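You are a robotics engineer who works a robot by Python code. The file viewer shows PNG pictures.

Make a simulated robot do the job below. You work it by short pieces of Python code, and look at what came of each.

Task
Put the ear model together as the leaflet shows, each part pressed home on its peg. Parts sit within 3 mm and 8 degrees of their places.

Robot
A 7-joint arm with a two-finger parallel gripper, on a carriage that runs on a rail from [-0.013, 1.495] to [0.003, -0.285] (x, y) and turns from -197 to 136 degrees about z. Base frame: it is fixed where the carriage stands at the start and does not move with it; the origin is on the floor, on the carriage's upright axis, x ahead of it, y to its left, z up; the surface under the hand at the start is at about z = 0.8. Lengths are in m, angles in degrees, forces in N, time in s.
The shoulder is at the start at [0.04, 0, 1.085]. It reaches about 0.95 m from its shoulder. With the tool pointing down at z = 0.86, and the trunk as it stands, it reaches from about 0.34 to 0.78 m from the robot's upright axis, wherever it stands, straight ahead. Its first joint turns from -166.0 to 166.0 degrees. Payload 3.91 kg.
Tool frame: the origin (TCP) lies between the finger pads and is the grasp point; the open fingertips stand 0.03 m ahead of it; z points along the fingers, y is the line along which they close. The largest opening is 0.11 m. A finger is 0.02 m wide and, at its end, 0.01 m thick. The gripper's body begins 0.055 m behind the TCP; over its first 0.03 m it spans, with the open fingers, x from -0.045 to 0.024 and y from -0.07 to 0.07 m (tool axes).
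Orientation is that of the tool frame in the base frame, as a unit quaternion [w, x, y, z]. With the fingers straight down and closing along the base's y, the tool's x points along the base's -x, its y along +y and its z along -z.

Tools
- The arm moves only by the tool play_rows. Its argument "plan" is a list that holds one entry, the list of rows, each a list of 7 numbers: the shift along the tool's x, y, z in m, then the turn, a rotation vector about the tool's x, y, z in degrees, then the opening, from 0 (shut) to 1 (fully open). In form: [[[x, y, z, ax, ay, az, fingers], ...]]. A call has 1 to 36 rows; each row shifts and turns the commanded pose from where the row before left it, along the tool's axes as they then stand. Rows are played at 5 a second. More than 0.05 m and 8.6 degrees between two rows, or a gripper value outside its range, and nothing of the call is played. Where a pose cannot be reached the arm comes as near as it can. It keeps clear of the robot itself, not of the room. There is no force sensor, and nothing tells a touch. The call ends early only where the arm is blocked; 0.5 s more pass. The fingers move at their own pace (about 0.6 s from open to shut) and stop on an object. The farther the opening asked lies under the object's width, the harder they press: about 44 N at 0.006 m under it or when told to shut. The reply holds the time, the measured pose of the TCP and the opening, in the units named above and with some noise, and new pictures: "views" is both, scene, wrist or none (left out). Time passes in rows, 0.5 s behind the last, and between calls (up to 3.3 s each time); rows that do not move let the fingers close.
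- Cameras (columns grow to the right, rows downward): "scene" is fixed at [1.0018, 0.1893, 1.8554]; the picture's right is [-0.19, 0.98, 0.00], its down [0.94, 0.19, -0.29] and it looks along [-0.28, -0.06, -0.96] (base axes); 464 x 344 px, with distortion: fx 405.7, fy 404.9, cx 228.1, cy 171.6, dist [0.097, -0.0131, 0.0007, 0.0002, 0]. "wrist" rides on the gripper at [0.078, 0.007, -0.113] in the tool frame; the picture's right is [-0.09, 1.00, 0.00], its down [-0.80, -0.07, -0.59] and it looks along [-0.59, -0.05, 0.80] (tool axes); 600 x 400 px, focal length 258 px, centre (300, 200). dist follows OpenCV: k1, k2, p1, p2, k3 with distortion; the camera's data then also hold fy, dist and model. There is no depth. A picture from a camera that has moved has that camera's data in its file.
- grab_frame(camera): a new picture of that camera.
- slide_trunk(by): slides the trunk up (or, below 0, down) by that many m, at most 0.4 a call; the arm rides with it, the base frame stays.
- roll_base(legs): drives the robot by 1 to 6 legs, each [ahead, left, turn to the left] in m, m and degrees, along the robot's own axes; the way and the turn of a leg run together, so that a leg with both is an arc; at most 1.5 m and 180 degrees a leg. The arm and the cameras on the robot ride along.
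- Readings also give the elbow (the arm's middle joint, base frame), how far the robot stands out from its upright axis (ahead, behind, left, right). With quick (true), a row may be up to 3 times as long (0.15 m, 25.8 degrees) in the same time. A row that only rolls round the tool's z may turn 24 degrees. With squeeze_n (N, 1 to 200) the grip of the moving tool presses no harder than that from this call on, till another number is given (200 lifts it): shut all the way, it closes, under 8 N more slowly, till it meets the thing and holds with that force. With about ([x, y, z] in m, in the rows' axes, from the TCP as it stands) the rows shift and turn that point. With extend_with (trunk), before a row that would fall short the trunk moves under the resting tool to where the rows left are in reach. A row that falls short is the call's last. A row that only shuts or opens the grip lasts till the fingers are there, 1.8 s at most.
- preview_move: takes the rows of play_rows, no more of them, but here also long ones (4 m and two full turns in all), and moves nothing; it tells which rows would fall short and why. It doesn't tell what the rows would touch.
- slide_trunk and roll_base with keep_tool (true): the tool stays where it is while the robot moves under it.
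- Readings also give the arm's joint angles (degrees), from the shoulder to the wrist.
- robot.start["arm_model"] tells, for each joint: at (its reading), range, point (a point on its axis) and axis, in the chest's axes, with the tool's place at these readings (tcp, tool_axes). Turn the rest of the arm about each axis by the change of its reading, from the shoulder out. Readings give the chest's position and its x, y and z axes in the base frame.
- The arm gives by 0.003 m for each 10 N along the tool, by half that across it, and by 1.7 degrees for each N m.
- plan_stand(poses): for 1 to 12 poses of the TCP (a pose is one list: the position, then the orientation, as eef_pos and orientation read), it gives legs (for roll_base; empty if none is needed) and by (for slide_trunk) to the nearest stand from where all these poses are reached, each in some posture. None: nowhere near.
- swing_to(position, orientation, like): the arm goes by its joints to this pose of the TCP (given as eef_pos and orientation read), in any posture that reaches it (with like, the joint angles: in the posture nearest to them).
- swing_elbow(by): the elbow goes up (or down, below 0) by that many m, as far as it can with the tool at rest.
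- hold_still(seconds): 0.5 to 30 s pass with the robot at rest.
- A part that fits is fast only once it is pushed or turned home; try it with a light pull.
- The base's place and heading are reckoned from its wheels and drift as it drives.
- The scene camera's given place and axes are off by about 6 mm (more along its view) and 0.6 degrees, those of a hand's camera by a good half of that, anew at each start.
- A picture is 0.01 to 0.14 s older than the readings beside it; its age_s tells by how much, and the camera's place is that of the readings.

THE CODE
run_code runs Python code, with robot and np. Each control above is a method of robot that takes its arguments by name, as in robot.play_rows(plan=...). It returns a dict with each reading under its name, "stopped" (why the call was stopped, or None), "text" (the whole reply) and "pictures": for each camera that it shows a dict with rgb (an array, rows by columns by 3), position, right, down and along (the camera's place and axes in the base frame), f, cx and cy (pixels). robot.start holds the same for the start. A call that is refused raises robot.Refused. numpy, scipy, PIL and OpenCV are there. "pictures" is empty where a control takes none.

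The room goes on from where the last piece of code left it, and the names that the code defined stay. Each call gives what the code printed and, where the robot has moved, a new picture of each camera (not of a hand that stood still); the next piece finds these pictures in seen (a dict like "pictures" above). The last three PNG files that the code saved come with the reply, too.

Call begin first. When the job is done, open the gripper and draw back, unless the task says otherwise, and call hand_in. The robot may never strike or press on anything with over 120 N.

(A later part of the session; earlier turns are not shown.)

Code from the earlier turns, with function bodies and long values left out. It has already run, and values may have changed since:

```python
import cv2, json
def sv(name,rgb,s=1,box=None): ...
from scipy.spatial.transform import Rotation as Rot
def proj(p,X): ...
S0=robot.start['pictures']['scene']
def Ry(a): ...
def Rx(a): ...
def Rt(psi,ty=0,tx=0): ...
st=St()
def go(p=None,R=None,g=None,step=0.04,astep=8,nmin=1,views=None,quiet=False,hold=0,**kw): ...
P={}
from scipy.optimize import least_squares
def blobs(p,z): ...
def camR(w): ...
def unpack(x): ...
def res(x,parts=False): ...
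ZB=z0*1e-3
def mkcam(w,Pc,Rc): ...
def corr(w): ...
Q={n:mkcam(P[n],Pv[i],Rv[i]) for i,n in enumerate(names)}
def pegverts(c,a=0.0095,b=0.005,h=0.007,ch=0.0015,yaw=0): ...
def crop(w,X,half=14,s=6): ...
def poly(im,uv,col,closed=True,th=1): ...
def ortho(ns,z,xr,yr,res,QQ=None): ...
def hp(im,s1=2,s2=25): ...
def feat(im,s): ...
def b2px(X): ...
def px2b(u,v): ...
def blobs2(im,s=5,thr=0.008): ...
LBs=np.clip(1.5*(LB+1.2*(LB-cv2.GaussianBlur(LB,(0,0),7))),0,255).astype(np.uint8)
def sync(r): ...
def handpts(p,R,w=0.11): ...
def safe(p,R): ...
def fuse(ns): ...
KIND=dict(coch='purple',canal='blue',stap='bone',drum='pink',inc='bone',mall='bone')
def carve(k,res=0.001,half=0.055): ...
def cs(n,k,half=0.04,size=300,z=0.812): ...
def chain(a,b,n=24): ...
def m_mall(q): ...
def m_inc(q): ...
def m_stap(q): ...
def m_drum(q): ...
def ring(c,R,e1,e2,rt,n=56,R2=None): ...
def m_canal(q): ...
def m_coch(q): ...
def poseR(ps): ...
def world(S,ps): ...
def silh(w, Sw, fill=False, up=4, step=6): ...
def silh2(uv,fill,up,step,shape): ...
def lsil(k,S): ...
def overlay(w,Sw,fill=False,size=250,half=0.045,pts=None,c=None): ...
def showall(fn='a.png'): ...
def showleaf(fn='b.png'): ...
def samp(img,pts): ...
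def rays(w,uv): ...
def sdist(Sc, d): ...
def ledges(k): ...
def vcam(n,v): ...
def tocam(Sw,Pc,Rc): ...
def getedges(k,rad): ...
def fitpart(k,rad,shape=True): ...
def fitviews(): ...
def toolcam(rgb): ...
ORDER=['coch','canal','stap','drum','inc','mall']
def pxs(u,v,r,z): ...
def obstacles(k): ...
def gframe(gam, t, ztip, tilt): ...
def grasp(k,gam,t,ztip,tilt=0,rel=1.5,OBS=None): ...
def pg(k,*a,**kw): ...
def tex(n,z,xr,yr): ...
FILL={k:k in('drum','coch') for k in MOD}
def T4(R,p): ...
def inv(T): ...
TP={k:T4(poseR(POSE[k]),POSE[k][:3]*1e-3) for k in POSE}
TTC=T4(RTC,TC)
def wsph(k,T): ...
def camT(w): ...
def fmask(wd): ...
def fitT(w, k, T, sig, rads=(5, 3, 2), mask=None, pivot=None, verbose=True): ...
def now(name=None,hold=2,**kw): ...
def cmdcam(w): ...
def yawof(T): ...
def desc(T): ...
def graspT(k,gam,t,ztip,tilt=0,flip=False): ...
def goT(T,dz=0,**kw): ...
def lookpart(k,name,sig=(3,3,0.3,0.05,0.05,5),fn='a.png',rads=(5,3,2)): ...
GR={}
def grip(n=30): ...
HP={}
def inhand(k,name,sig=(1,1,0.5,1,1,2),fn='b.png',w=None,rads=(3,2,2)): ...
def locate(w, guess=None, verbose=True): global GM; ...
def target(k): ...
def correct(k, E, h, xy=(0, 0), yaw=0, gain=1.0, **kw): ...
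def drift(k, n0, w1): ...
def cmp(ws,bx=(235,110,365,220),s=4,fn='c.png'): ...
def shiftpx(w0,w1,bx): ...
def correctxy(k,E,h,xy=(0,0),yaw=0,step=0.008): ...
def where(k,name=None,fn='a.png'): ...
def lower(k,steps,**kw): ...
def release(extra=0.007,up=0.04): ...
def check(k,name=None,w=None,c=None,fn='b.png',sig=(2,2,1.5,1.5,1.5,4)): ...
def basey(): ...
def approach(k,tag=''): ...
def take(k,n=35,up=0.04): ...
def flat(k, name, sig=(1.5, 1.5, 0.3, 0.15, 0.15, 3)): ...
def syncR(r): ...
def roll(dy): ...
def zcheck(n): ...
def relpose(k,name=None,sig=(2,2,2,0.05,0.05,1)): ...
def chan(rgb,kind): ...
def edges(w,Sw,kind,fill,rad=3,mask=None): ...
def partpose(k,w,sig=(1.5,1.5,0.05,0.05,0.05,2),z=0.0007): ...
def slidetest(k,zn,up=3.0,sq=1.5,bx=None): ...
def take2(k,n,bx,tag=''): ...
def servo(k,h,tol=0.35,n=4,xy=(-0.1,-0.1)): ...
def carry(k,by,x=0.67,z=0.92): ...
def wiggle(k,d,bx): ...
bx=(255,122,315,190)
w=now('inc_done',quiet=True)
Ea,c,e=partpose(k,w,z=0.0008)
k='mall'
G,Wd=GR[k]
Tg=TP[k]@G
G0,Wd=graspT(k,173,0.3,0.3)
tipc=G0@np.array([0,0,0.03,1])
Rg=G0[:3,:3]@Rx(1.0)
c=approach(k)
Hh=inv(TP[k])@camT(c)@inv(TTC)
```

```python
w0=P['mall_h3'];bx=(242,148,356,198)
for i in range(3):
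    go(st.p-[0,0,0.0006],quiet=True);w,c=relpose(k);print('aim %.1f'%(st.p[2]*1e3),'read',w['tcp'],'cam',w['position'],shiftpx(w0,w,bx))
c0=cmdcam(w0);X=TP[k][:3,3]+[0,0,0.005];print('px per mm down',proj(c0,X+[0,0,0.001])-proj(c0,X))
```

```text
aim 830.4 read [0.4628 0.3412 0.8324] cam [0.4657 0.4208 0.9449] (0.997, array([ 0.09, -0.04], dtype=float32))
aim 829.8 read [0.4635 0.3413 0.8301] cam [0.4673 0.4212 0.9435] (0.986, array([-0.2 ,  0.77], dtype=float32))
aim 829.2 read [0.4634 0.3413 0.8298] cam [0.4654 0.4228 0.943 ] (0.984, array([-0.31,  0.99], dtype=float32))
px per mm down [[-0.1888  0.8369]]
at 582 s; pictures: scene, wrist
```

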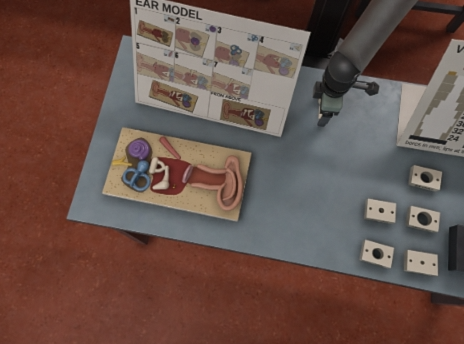

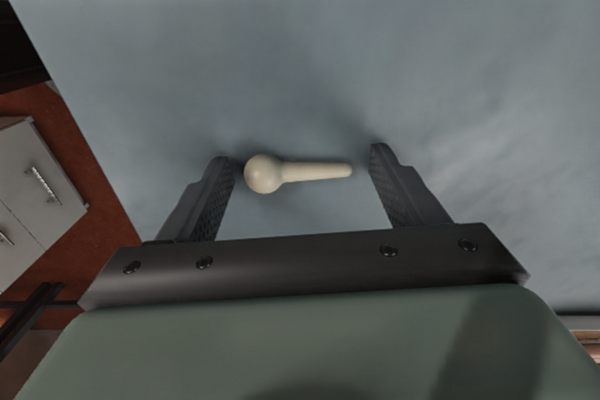

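```python
go(st.p+[0,0,0.0004],quiet=True)
TP[k][2,3]=0.8006
take2(k,12,bx)
```

```text
t 585.2 pos [0.4635 0.3414 0.83  ] err mm [ 0.4 -0.7  0.4] rot err [-0.19 -0.28 -0.01] w 0.065 J [-11.2, 47.7, -16.8, 118.8, 38.6, 19.5, 48.1] stop None
t 585.9 pos [0.4635 0.3414 0.83  ] err mm [ 0.4 -0.7  0.4] rot err [-0.19 -0.28 -0.01] w 0.065 J [-11.2, 47.7, -16.8, 118.8, 38.6, 19.5, 48.1] stop None
mall n 137 med 0.11 shift [ 0.89  0.31 -0.18  0.02  0.09 -0.44] sd [0.1  0.16 0.24 0.3  0.29 0.21]
xyz [442.09 339.44 800.42] yaw -168.80 lean [0.02 0.1 ]
xyz [-21.1    1.46  29.24] yaw -96.57 lean [-0.14  0.69]
t 587.5 pos [0.4645 0.3418 0.8343] err mm [ 1.4 -0.3  0.7] rot err [-0.19 -0.28 -0.01] w 0.065 J [-11.5, 47.2, -17.2, 119.0, 38.3, 20.0, 48.4] stop None
(0.96, array([ 0.24, -0.45], dtype=float32))
t 591.2 pos [0.4645 0.3418 0.8343] err mm [ 1.4 -0.3  0.7] rot err [-0.19 -0.28 -0.01] w 0.065 J [-11.5, 47.2, -17.2, 119.0, 38.3, 20.0, 48.4] stop None
(0.997, array([ 0.01, -0.03], dtype=float32))
at 591 s; pictures: scene, wrist, a.png, c.png
```

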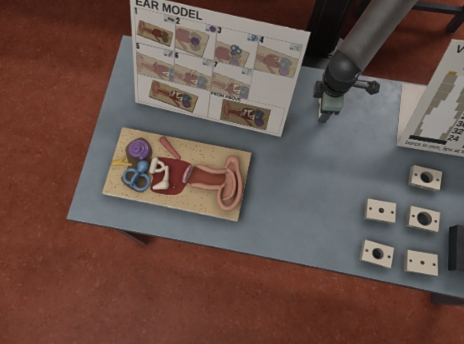

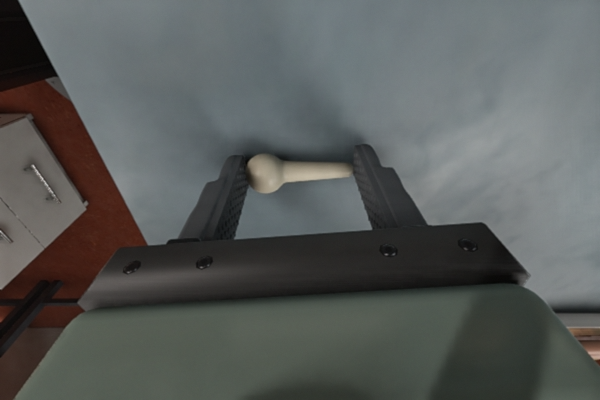

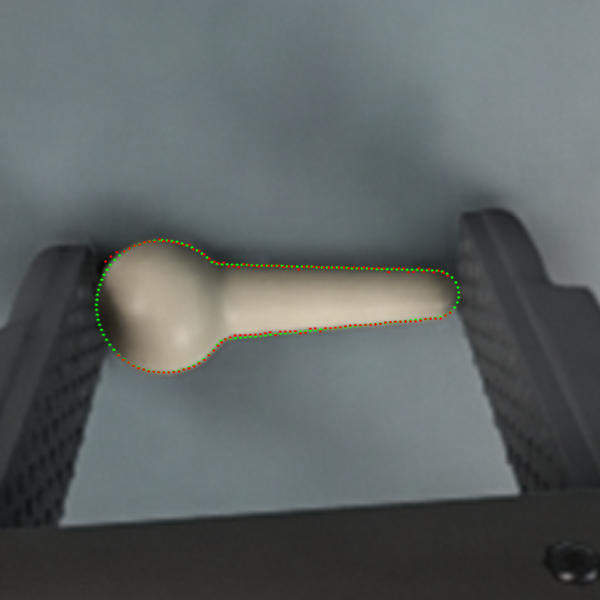

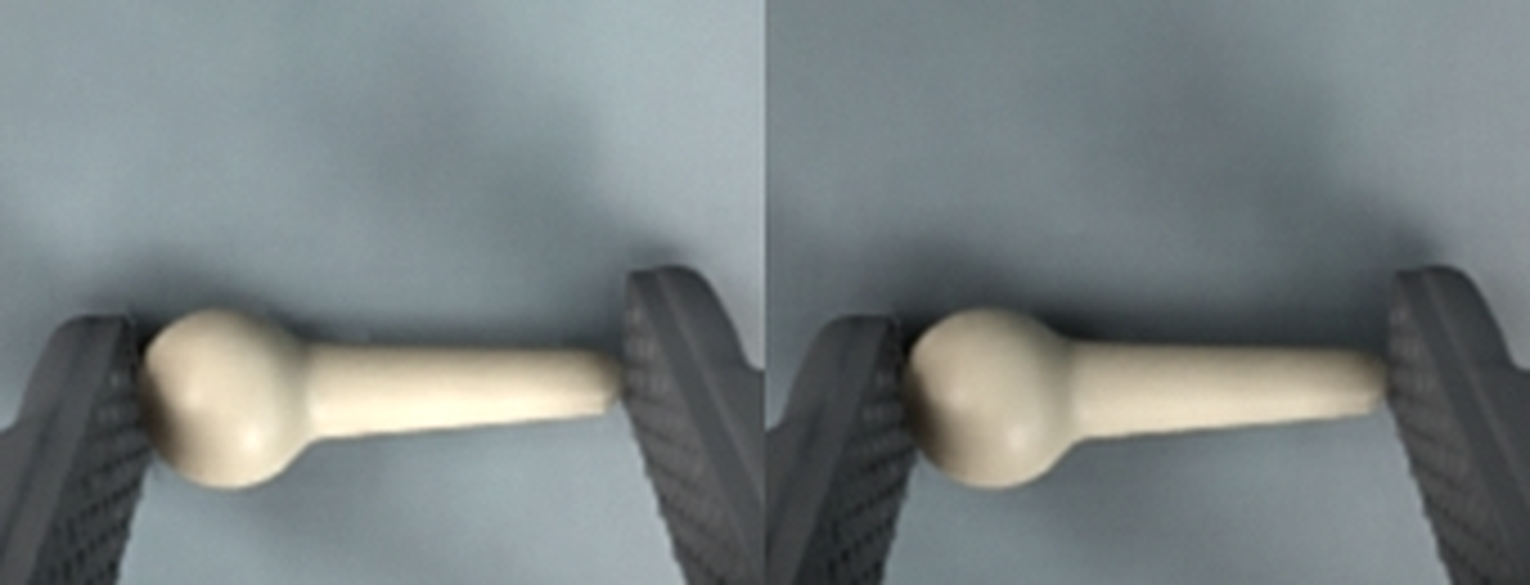

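```python
E,c,w=carry(k,-0.01)
r=go([0.73,-0.005,0.905],step=0.02);print(r['elbow'])
E,c,w=where(k)
Eb=T4(Ry(-0.6)@E[:3,:3],E[:3,3])   # aim at 0.6 deg head down
r=correct(k,Eb,0.04,xy=(-0.2,-0.05),step=0.012);print(r['elbow'])
E,c,w=where(k);locate(w)
```

```text
xyz [748.85  -8.04 848.55] yaw -96.57 lean [-0.14  0.69]
t 600.6 pos [0.6708 0.3407 0.9207] err mm [ 0.8 -1.4  0.7] rot err [-0.18  0.05 -0.24] w 0.065 J [8.2, 54.9, 9.6, 75.3, -10.3, 50.0, -79.0] stop None
base [0.0005, -0.0038, 0.0] elbow [0.3716, -0.0458, 1.3231] [-0.583, 0.007]
t 603.7 pos [ 0.6742 -0.0285  0.9209] err mm [0.  0.  0.5] rot err [0. 0. 0.] w 0.065 J [8.3, 54.9, 9.7, 75.3, -10.3, 50.0, -79.3] stop None
aim [674.2 -28.5 920.4] part from its place: xyz [-74.9  -18.46  71.23] yaw 0.14 lean [-0.11  0.  ] w 0.065
t 606.3 pos [ 0.7286 -0.0044  0.9053] err mm [-1.4  0.6  0.3] rot err [-0.08  0.09 -0.  ] w 0.065 J [4.8, 65.1, 9.8, 56.7, -10.4, 58.4, -78.5] stop None
[0.4016, -0.0262, 1.2635]
aim [730.  -5. 905.] part from its place: xyz [-20.14   4.57  56.07] yaw 0.13 lean [-0.12  0.02] w 0.065
t 608.0 pos [ 0.7489 -0.0087  0.8897] err mm [-1.3  0.9  0.6] rot err [-0.34 -0.17  0.13] w 0.065 J [4.4, 70.9, 9.8, 46.9, -10.5, 62.6, -79.6] stop None
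[0.4098, -0.0266, 1.2253]
aim [750.2  -9.6 889.1] part from its place: xyz [-0.77  0.47 40.81] yaw 0.11 lean [-0.22  0.43] w 0.065
located with 61 of 62 med px 0.04 sd [0.14 0.11 0.06 0.57 0.61 0.23] vs data mm [ 0.8  1.3 -1. ]
at 609 s; pictures: scene, wrist, a.png
```

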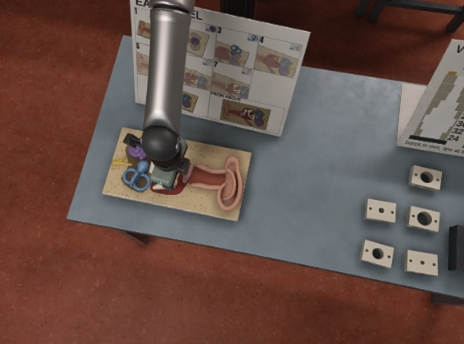

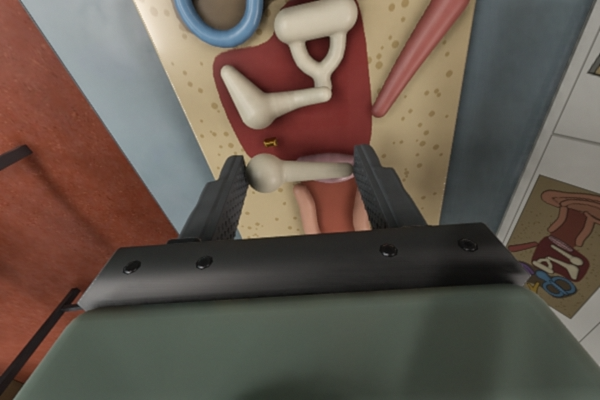

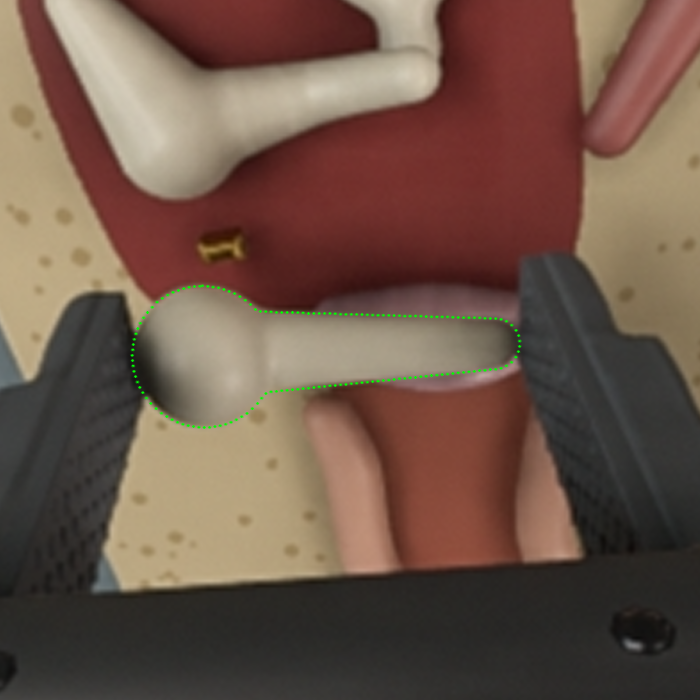

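```python
def room(k,wd):
    Hh=inv(HP[k]);O=obstacles(k)-[0,0,0.8,0];out=[]
    for dz in (0,5,10,20):
        tip=(Hh@[0,0,0.03,1])[:3]*1e3+[0,0,dz];Lo=(O[:,:3]-tip)@Hh[:3,:3];cl=1e9
        for (ya,yb,za,zb) in ((wd*500,wd*500+10.5,-30,0),(wd*500,wd*500+17,-85,-30)):
            d=np.sqrt(np.maximum(abs(Lo[:,0])-10,0)**2+np.maximum.reduce([ya-abs(Lo[:,1]),abs(Lo[:,1])-yb,0*Lo[:,1]])**2+np.maximum.reduce([za-Lo[:,2],Lo[:,2]-zb,0*Lo[:,2]])**2)-O[:,3];cl=min(cl,d.min())
        out.append(round(cl,1))
    return out
print(room(k,0.065),room(k,0.072))
correctxy(k,E,0.024,xy=(-0.2,0.1));E,c,w=where(k)
correctxy(k,E,0.016,xy=(-0.2,0.1));E,c,w=where(k)
E,c,w=servo(k,0.010,xy=(-0.2,0.05));print(st.last['elbow'])
```

```text
[np.float64(4.0), np.float64(4.0), np.float64(4.4), np.float64(8.8)] [np.float64(5.7), np.float64(5.8), np.float64(6.1), np.float64(10.2)]
aim [750.8 -10.  872.3] part from its place: xyz [ 1.37  0.7  24.09] yaw 0.11 lean [-0.21  0.47] w 0.065
aim [749.2 -10.6 864.2] part from its place: xyz [ 0.28  0.04 15.29] yaw 0.12 lean [-0.19  0.48] w 0.065
aim [749.2 -10.6 864.2] part from its place: xyz [ 0.28  0.05 15.32] yaw 0.11 lean [-0.22  0.45] w 0.065
aim [748.8 -10.6 858.9] part from its place: xyz [-0.73 -0.17 10.03] yaw 0.11 lean [-0.24  0.45] w 0.065
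aim [749.3 -10.4 858.9] part from its place: xyz [ 0.23  0.01 10.  ] yaw 0.10 lean [-0.23  0.44] w 0.065
aim [748.9 -10.3 858.9] part from its place: xyz [-0.7  -0.21  9.93] yaw 0.12 lean [-0.22  0.48] w 0.065
[0.4127, -0.0244, 1.2092]
at 616 s; pictures: scene, wrist, a.png
```

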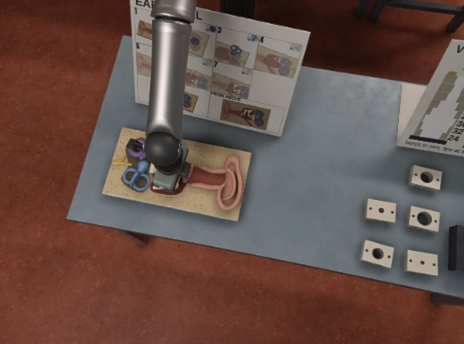

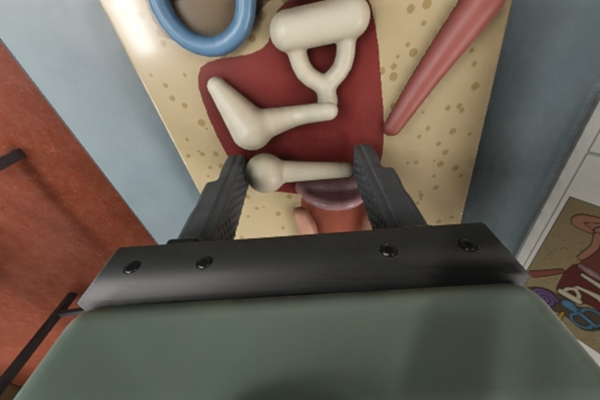

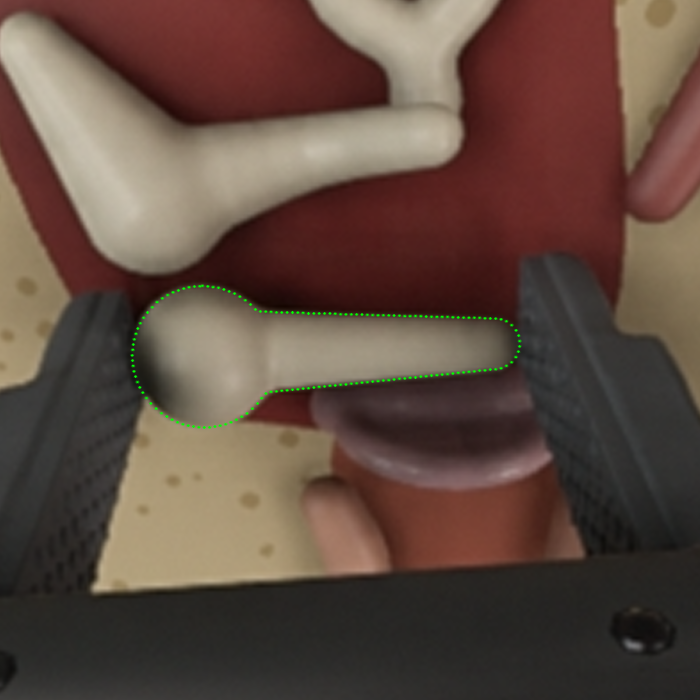

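```python
wa=w;bx=(250,152,350,195)
go(st.p+[0.00015,0.0001,0],quiet=True)
for s in [3,2,2,1.5,1,1]:
    E,c,w=lower(k,[s]);print('   ',shiftpx(wa,w,bx))
```

```text
aim [749.  -10.2 855.9] part from its place: xyz [ 0.1  -0.31  7.55] yaw 0.11 lean [-0.24  0.47] w 0.065
    (0.959, array([0.24, 0.22], dtype=float32))
aim [749.  -10.2 853.9] part from its place: xyz [-0.18 -0.35  5.67] yaw 0.11 lean [-0.2   0.45] w 0.065
    (0.897, array([0.16, 0.37], dtype=float32))
aim [749.  -10.2 851.9] part from its place: xyz [-0.18 -0.37  3.48] yaw 0.12 lean [-0.23  0.49] w 0.065
    (0.809, array([-0.07,  0.45], dtype=float32))
aim [749.  -10.2 850.4] part from its place: xyz [-0.21 -0.39  1.9 ] yaw 0.12 lean [-0.22  0.49] w 0.065
    (0.755, array([-0.44,  0.45], dtype=float32))
aim [749.  -10.2 849.4] part from its place: xyz [-0.4  -0.46  1.34] yaw 0.14 lean [-0.22  0.37] w 0.065
    (0.752, array([-0.48,  0.52], dtype=float32))
aim [749.  -10.2 848.4] part from its place: xyz [-0.42 -0.48  1.32] yaw 0.13 lean [-0.23  0.33] w 0.065
    (0.737, array([-0.46,  0.47], dtype=float32))
at 624 s; pictures: scene, wrist, a.png
```

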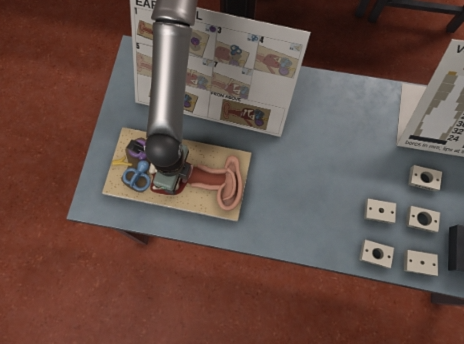

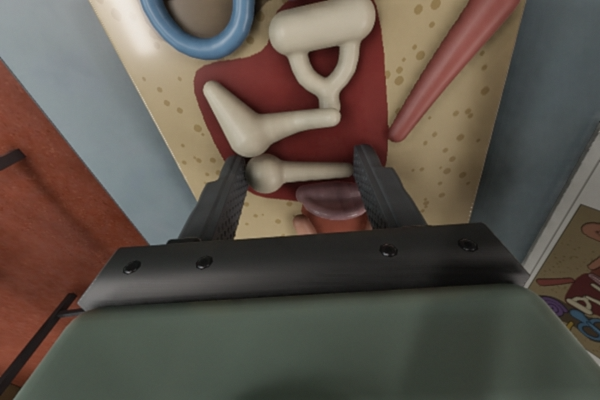

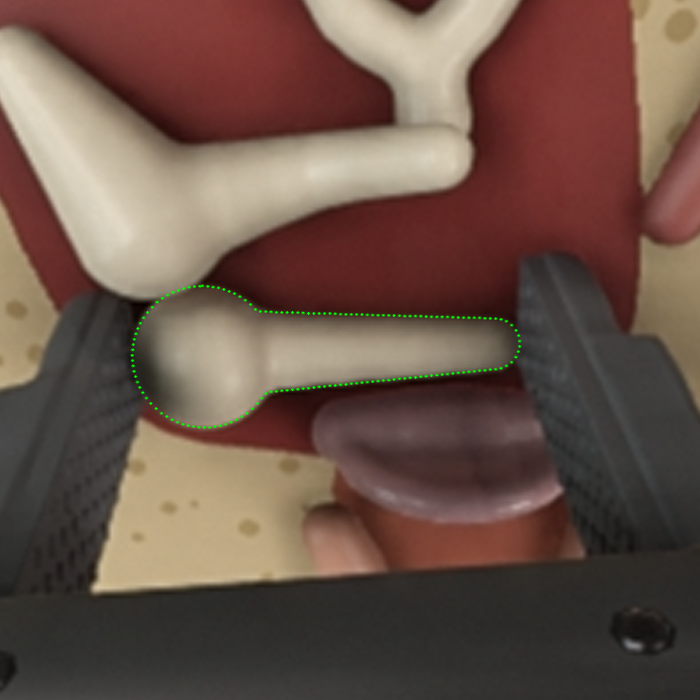

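```python
E,c,w=lower(k,[0.8])
go(np.r_[st.p[:2]+[-0.0003,-0.0001],0.8495],step=0.002,quiet=True);E,c,w=where(k);wa=w
E,c,w=wiggle(k,[1.1,0],bx)
```

```text
aim [749.  -10.2 847.6] part from its place: xyz [-0.43 -0.47  1.28] yaw 0.11 lean [-0.22  0.3 ] w 0.065
aim [748.7 -10.3 849.5] part from its place: xyz [-0.43 -0.49  1.25] yaw 0.12 lean [-0.23  0.39] w 0.065
aim [749.8 -10.3 849.5] part from its place: xyz [-0.41 -0.5   1.23] yaw 0.10 lean [-0.24  0.52] w 0.065
    (0.996, array([ 0.03, -0.05], dtype=float32))
aim [747.6 -10.3 849.5] part from its place: xyz [-0.5  -0.5   1.21] yaw 0.08 lean [-0.3   0.39] w 0.065
    (0.997, array([-0.1 , -0.02], dtype=float32))
aim [748.7 -10.3 849.5] part from its place: xyz [-0.47 -0.5   1.23] yaw 0.10 lean [-0.24  0.44] w 0.065
    (0.997, array([-0.05, -0.  ], dtype=float32))
at 629 s; pictures: scene, wrist, a.png
```

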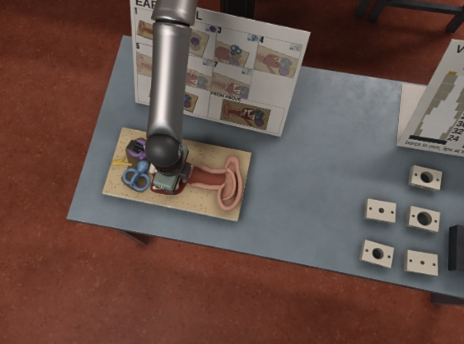

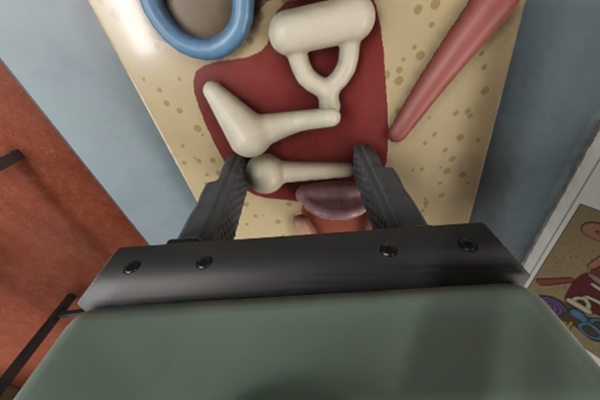

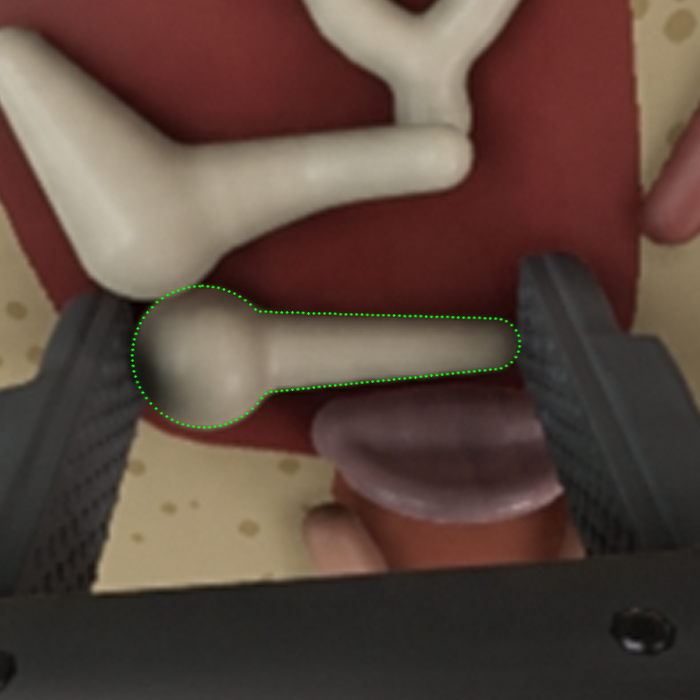

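```python
release(0.007,0.06)
L=[([0.72,-0.05,0.91],Rt(90,-5)),([0.73,-0.06,0.91],Rt(45,-10)),([0.74,-0.05,0.91],Rt(0,-10)),([0.73,-0.07,0.91],Rt(-45,-10)),([0.71,-0.09,0.91],Rt(-90,-10)),([0.70,-0.07,0.91],Rt(-130,0)),([0.69,-0.06,0.92],Rt(-160,0))]
go([0.72,-0.03,0.92],g=1.0)
for i,(p,R) in enumerate(L):
    assert safe(p,R)[0]>0.04
    r=go(p,R,quiet=True);w=now('f%d'%i,quiet=True);print(r['elbow'],end=' ');Q['f%d'%i]=locate(w)
sv('a.png',np.vstack([np.hstack([P['f%d'%(i*2+j)]['rgb'][:240] for j in range(2)]) for i in range(3)]),1.3)
```

```text
t 630.2 pos [ 0.7486 -0.0091  0.8515] err mm [-0.1  1.2  2. ] rot err [ 0.15 -0.03  0.13] w 0.0718 J [4.5, 75.1, 9.9, 44.9, -10.5, 60.6, -80.0] stop None
t 632.3 pos [ 0.7483 -0.0091  0.9107] err mm [-0.4  1.2  1.2] rot err [ 0.24  0.05 -0.03] w 0.0718 J [4.8, 69.1, 10.3, 47.3, -10.2, 64.1, -79.8] stop None
t 633.3 pos [ 0.7182 -0.0284  0.9202] err mm [-1.8  1.6  0.2] rot err [-0.27 -0.25 -0.19] w 0.1099 J [7.2, 62.1, 10.1, 60.2, -10.5, 58.2, -80.1] stop None
[0.3914, -0.0707, 1.2685] located with 78 of 79 med px 0.04 sd [0.14 0.09 0.07 0.47 0.55 0.24] vs data mm [0.7 0.7 0. ]
[0.3839, -0.0629, 1.2833] located with 91 of 95 med px 0.04 sd [0.09 0.08 0.06 0.34 0.42 0.17] vs data mm [-0.3  0.4 -0.2]
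[0.3908, -0.0097, 1.2913] located with 68 of 69 med px 0.04 sd [0.08 0.1  0.06 0.38 0.43 0.17] vs data mm [-0.6  0.5  0.8]
[0.3928, 0.0278, 1.2818] located with 81 of 85 med px 0.03 sd [0.1  0.07 0.06 0.32 0.46 0.16] vs data mm [ 0.5 -0.1  0.8]
[0.3971, 0.048, 1.2636] located with 47 of 50 med px 0.04 sd [0.17 0.13 0.15 0.78 0.73 0.32] vs data mm [1.3 0.5 0.4]
[0.3934, 0.0514, 1.266] located with 89 of 92 med px 0.03 sd [0.11 0.09 0.04 0.37 0.49 0.14] vs data mm [ 0.4 -0.   0.7]
[0.3853, 0.0744, 1.2758] located with 74 of 75 med px 0.04 sd [0.16 0.13 0.05 0.48 0.69 0.18] vs data mm [-0.3 -0.5  0.4]
at 648 s; pictures: scene, wrist, a.png
```

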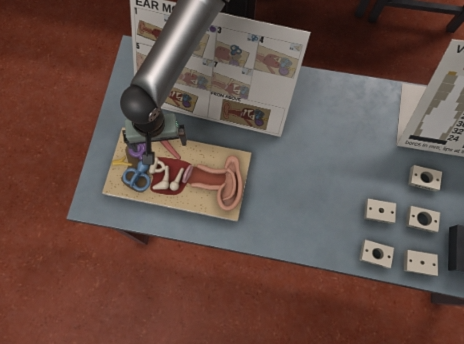

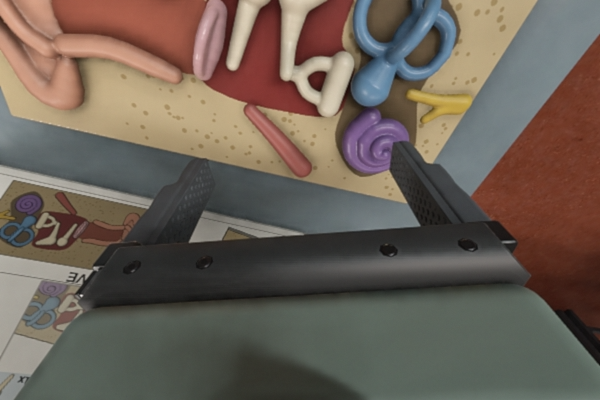

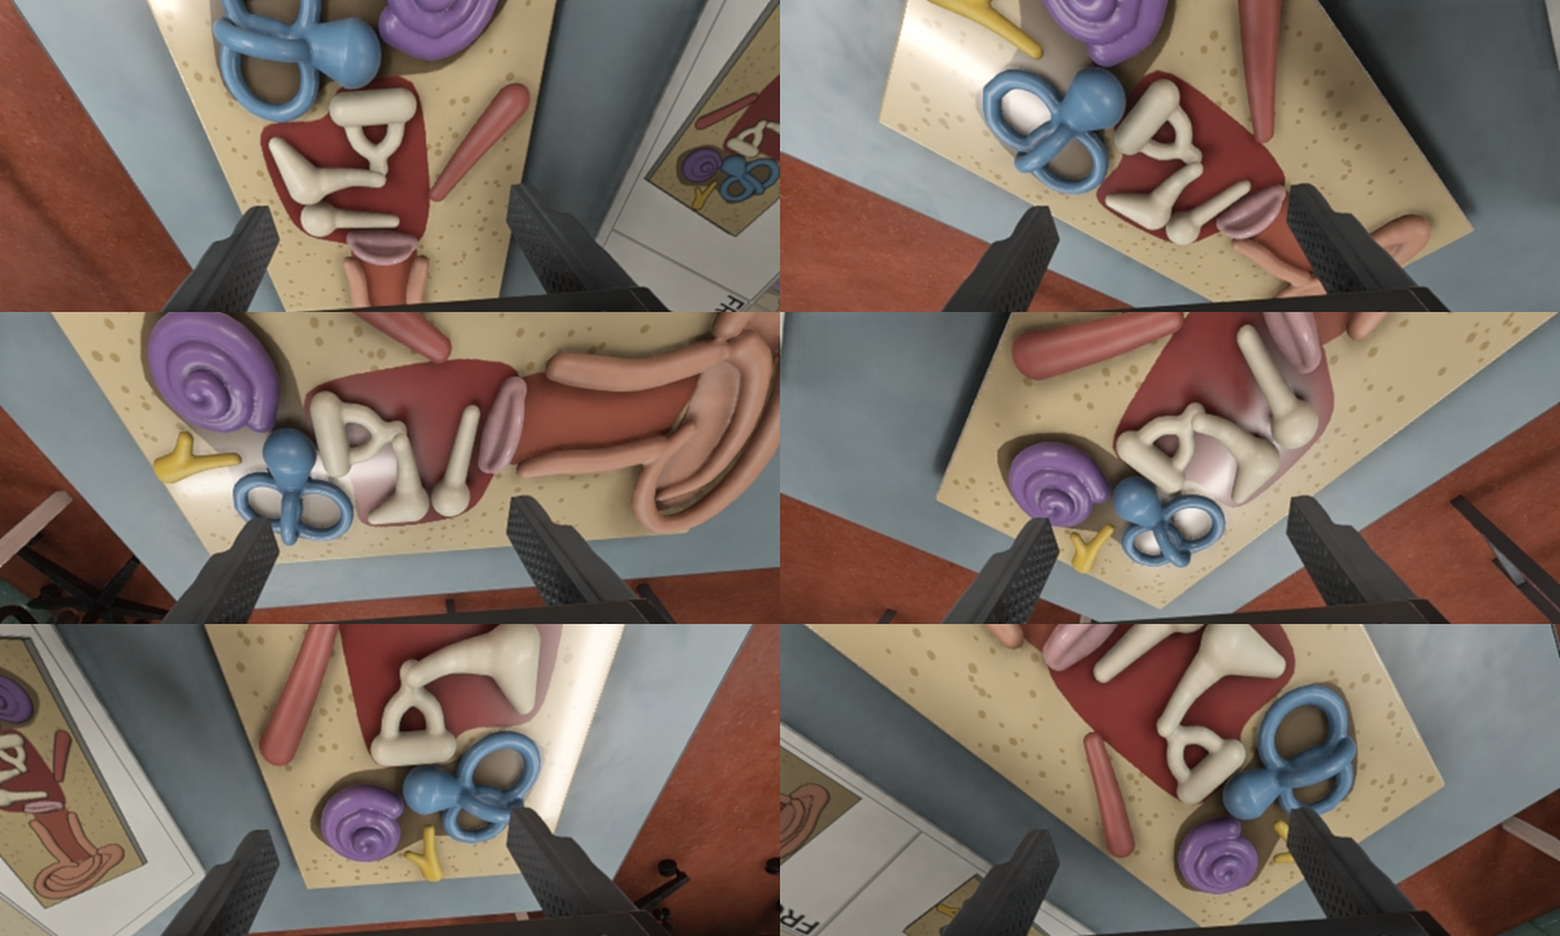

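```python
KIND['mall']='bone2';fn=['f%d'%i for i in range(7)]
for k in ORDER:
    x=np.array([0,0,0.7,0,0,0.])
    mk=lambda x:target(k)@T4(Rot.from_rotvec(x[3:],degrees=True).as_matrix(),x[:3]*1e-3)
    for rad in (3,2):
        D=[(Q[n]['position'],camR(Q[n]),rays(Q[n],edges(Q[n],wsph(k,mk(x)),KIND[k],FILL[k],rad))) for n in fn]
        f=lambda x:np.r_[np.concatenate([sdist(tocam(wsph(k,mk(x)),Pc,Rc),d) for Pc,Rc,d in D if len(d)])/0.3,x[3:]/3]
        s=least_squares(f,x,loss='cauchy');x=s.x
    print(k,'mm',x[:3].round(2),'deg',x[3:].round(2),'n',len(s.fun),'med mm %.2f'%(np.median(abs(s.fun))*0.3))
O2=ortho(fn,ZB+0.006,(0.62,0.83),(-0.195,0.185),0.00025)[::-1,::-1]
sv('a.png',np.hstack([O2[80:740,600:1400],LBs[80:740,600:1400]]))
```

```text
coch mm [-0.33 -0.08  1.23] deg [-1.4  -0.72 -0.8 ] n 770 med mm 0.17
canal mm [-0.36 -0.06  0.78] deg [-0.1  -0.22  0.61] n 2097 med mm 0.20
stap mm [-0.29 -0.19  0.9 ] deg [-1.58 -0.66 -1.2 ] n 1088 med mm 0.21
drum mm [-0.28 -0.03  1.16] deg [0.38 0.79 1.36] n 485 med mm 0.14
inc mm [-0.37  0.13  0.76] deg [-1.    0.34  0.33] n 847 med mm 0.14
mall mm [0.08 2.13 1.48] deg [20.38 -3.98  1.65] n 606 med mm 0.17
at 648 s; pictures: a.png
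```

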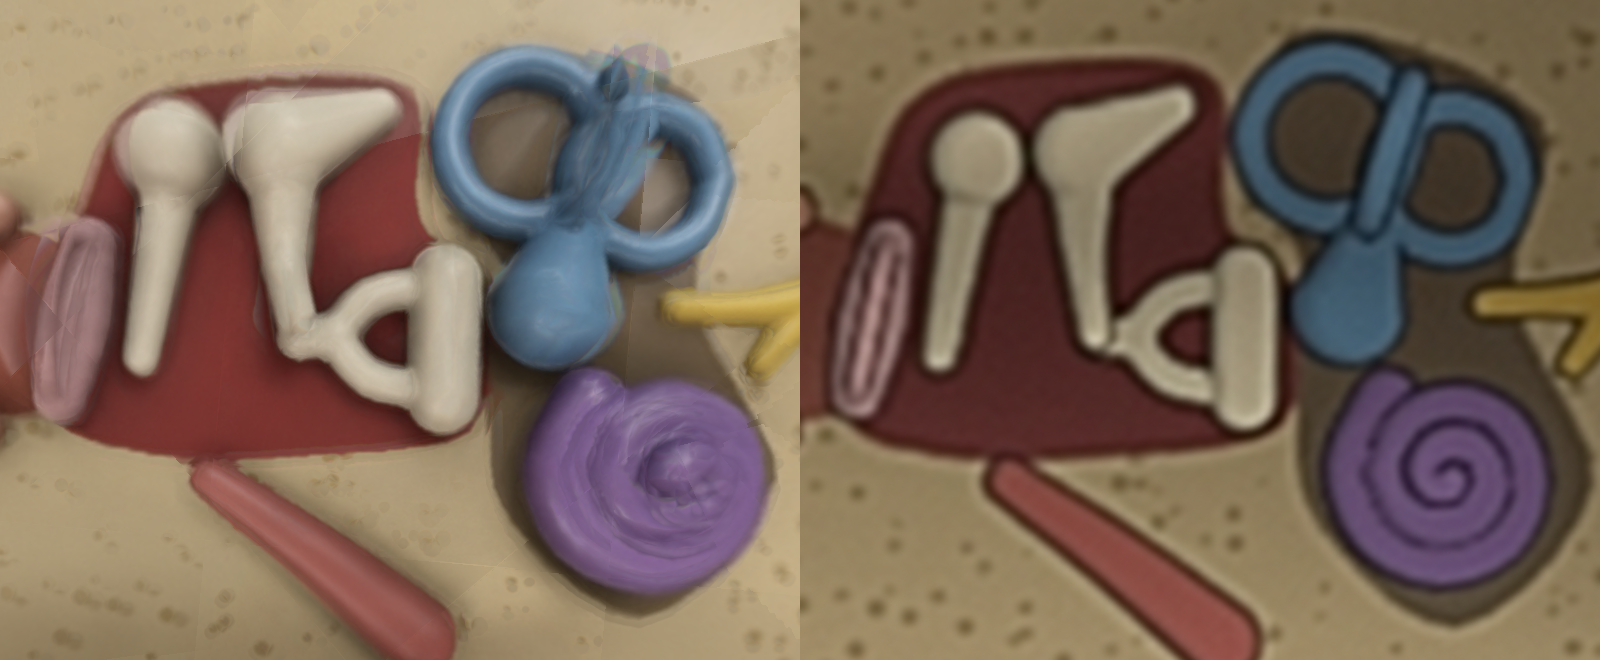

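```python
k='mall';x=np.array([0,0,0.7,0,0,0.])
for rad in (3,2):
    D=[(Q[n]['position'],camR(Q[n]),rays(Q[n],edges(Q[n],wsph(k,mk(x)),KIND[k],FILL[k],rad))) for n in fn]
    f=lambda x:np.r_[np.concatenate([sdist(tocam(wsph(k,mk(x)),Pc,Rc),d) for Pc,Rc,d in D if len(d)])/0.3,x[3]/0.05]
    s=least_squares(f,x,loss='cauchy');x=s.x
print(k,'mm',x[:3].round(2),'deg',x[3:].round(2),'med mm %.2f'%(np.median(abs(s.fun))*0.3))
go([0.68,-0.07,1.0],Rt(-90));go([0.66,-0.15,1.12],Rt(0));r=go([0.58,-0.30,1.18])
S1=robot.grab_frame(camera='scene')['pictures']['scene']
d=np.abs(cv2.GaussianBlur(S1['rgb'].astype(np.float32),(0,0),1)-cv2.GaussianBlur(S0['rgb'].astype(np.float32),(0,0),1)).max(2)
sv('a.png',np.hstack([S1['rgb'],np.dstack([np.clip(d*4,0,255)]*3)]),1.7)
```

```text
mall mm [-0.32 -0.05  0.99] deg [ 0.    0.09 -0.01] med mm 0.17
t 650.5 pos [ 0.6789 -0.0695  1.0008] err mm [-1.1  0.5  0.8] rot err [-0.08  0.08 -0.  ] w 0.1099 J [-11.1, 53.0, -30.8, 71.4, 27.4, 62.6, 68.3] stop None
t 653.4 pos [ 0.6601 -0.1474  1.1206] err mm [0.1 2.6 0.6] rot err [-0.23  0.   -0.11] w 0.1099 J [5.9, 42.1, -13.2, 65.8, 9.0, 73.1, -18.1] stop None
t 654.9 pos [ 0.5774 -0.2976  1.1809] err mm [-2.6  2.4  0.9] rot err [-0.11 -0.23 -0.23] w 0.1099 J [20.6, 36.4, -14.6, 66.5, 8.8, 78.1, -33.7] stop None
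at 655 s; pictures: scene, wrist, a.png
```

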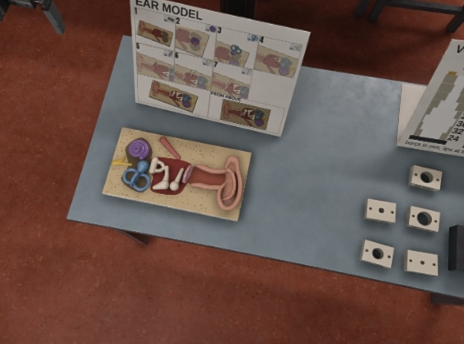

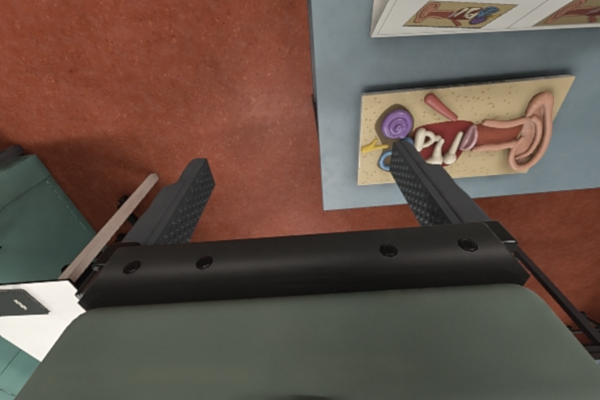

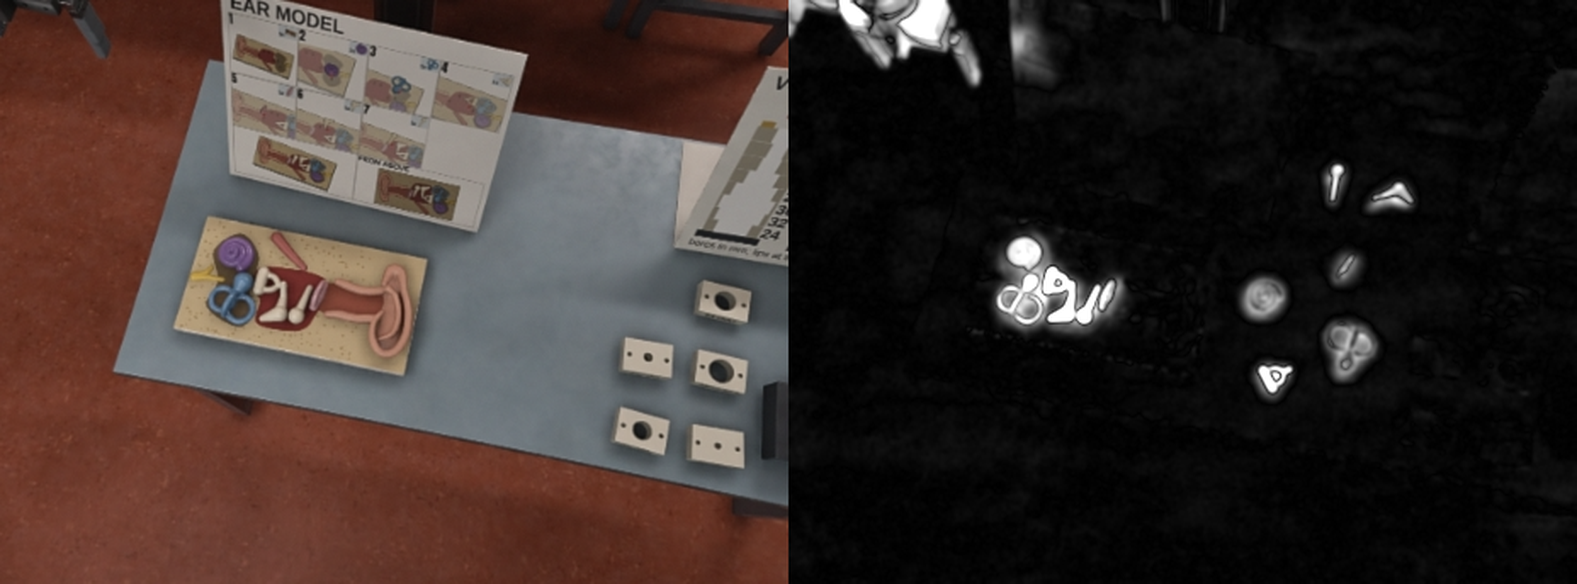

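Request:
hand_in()

```text
Handed in.
```

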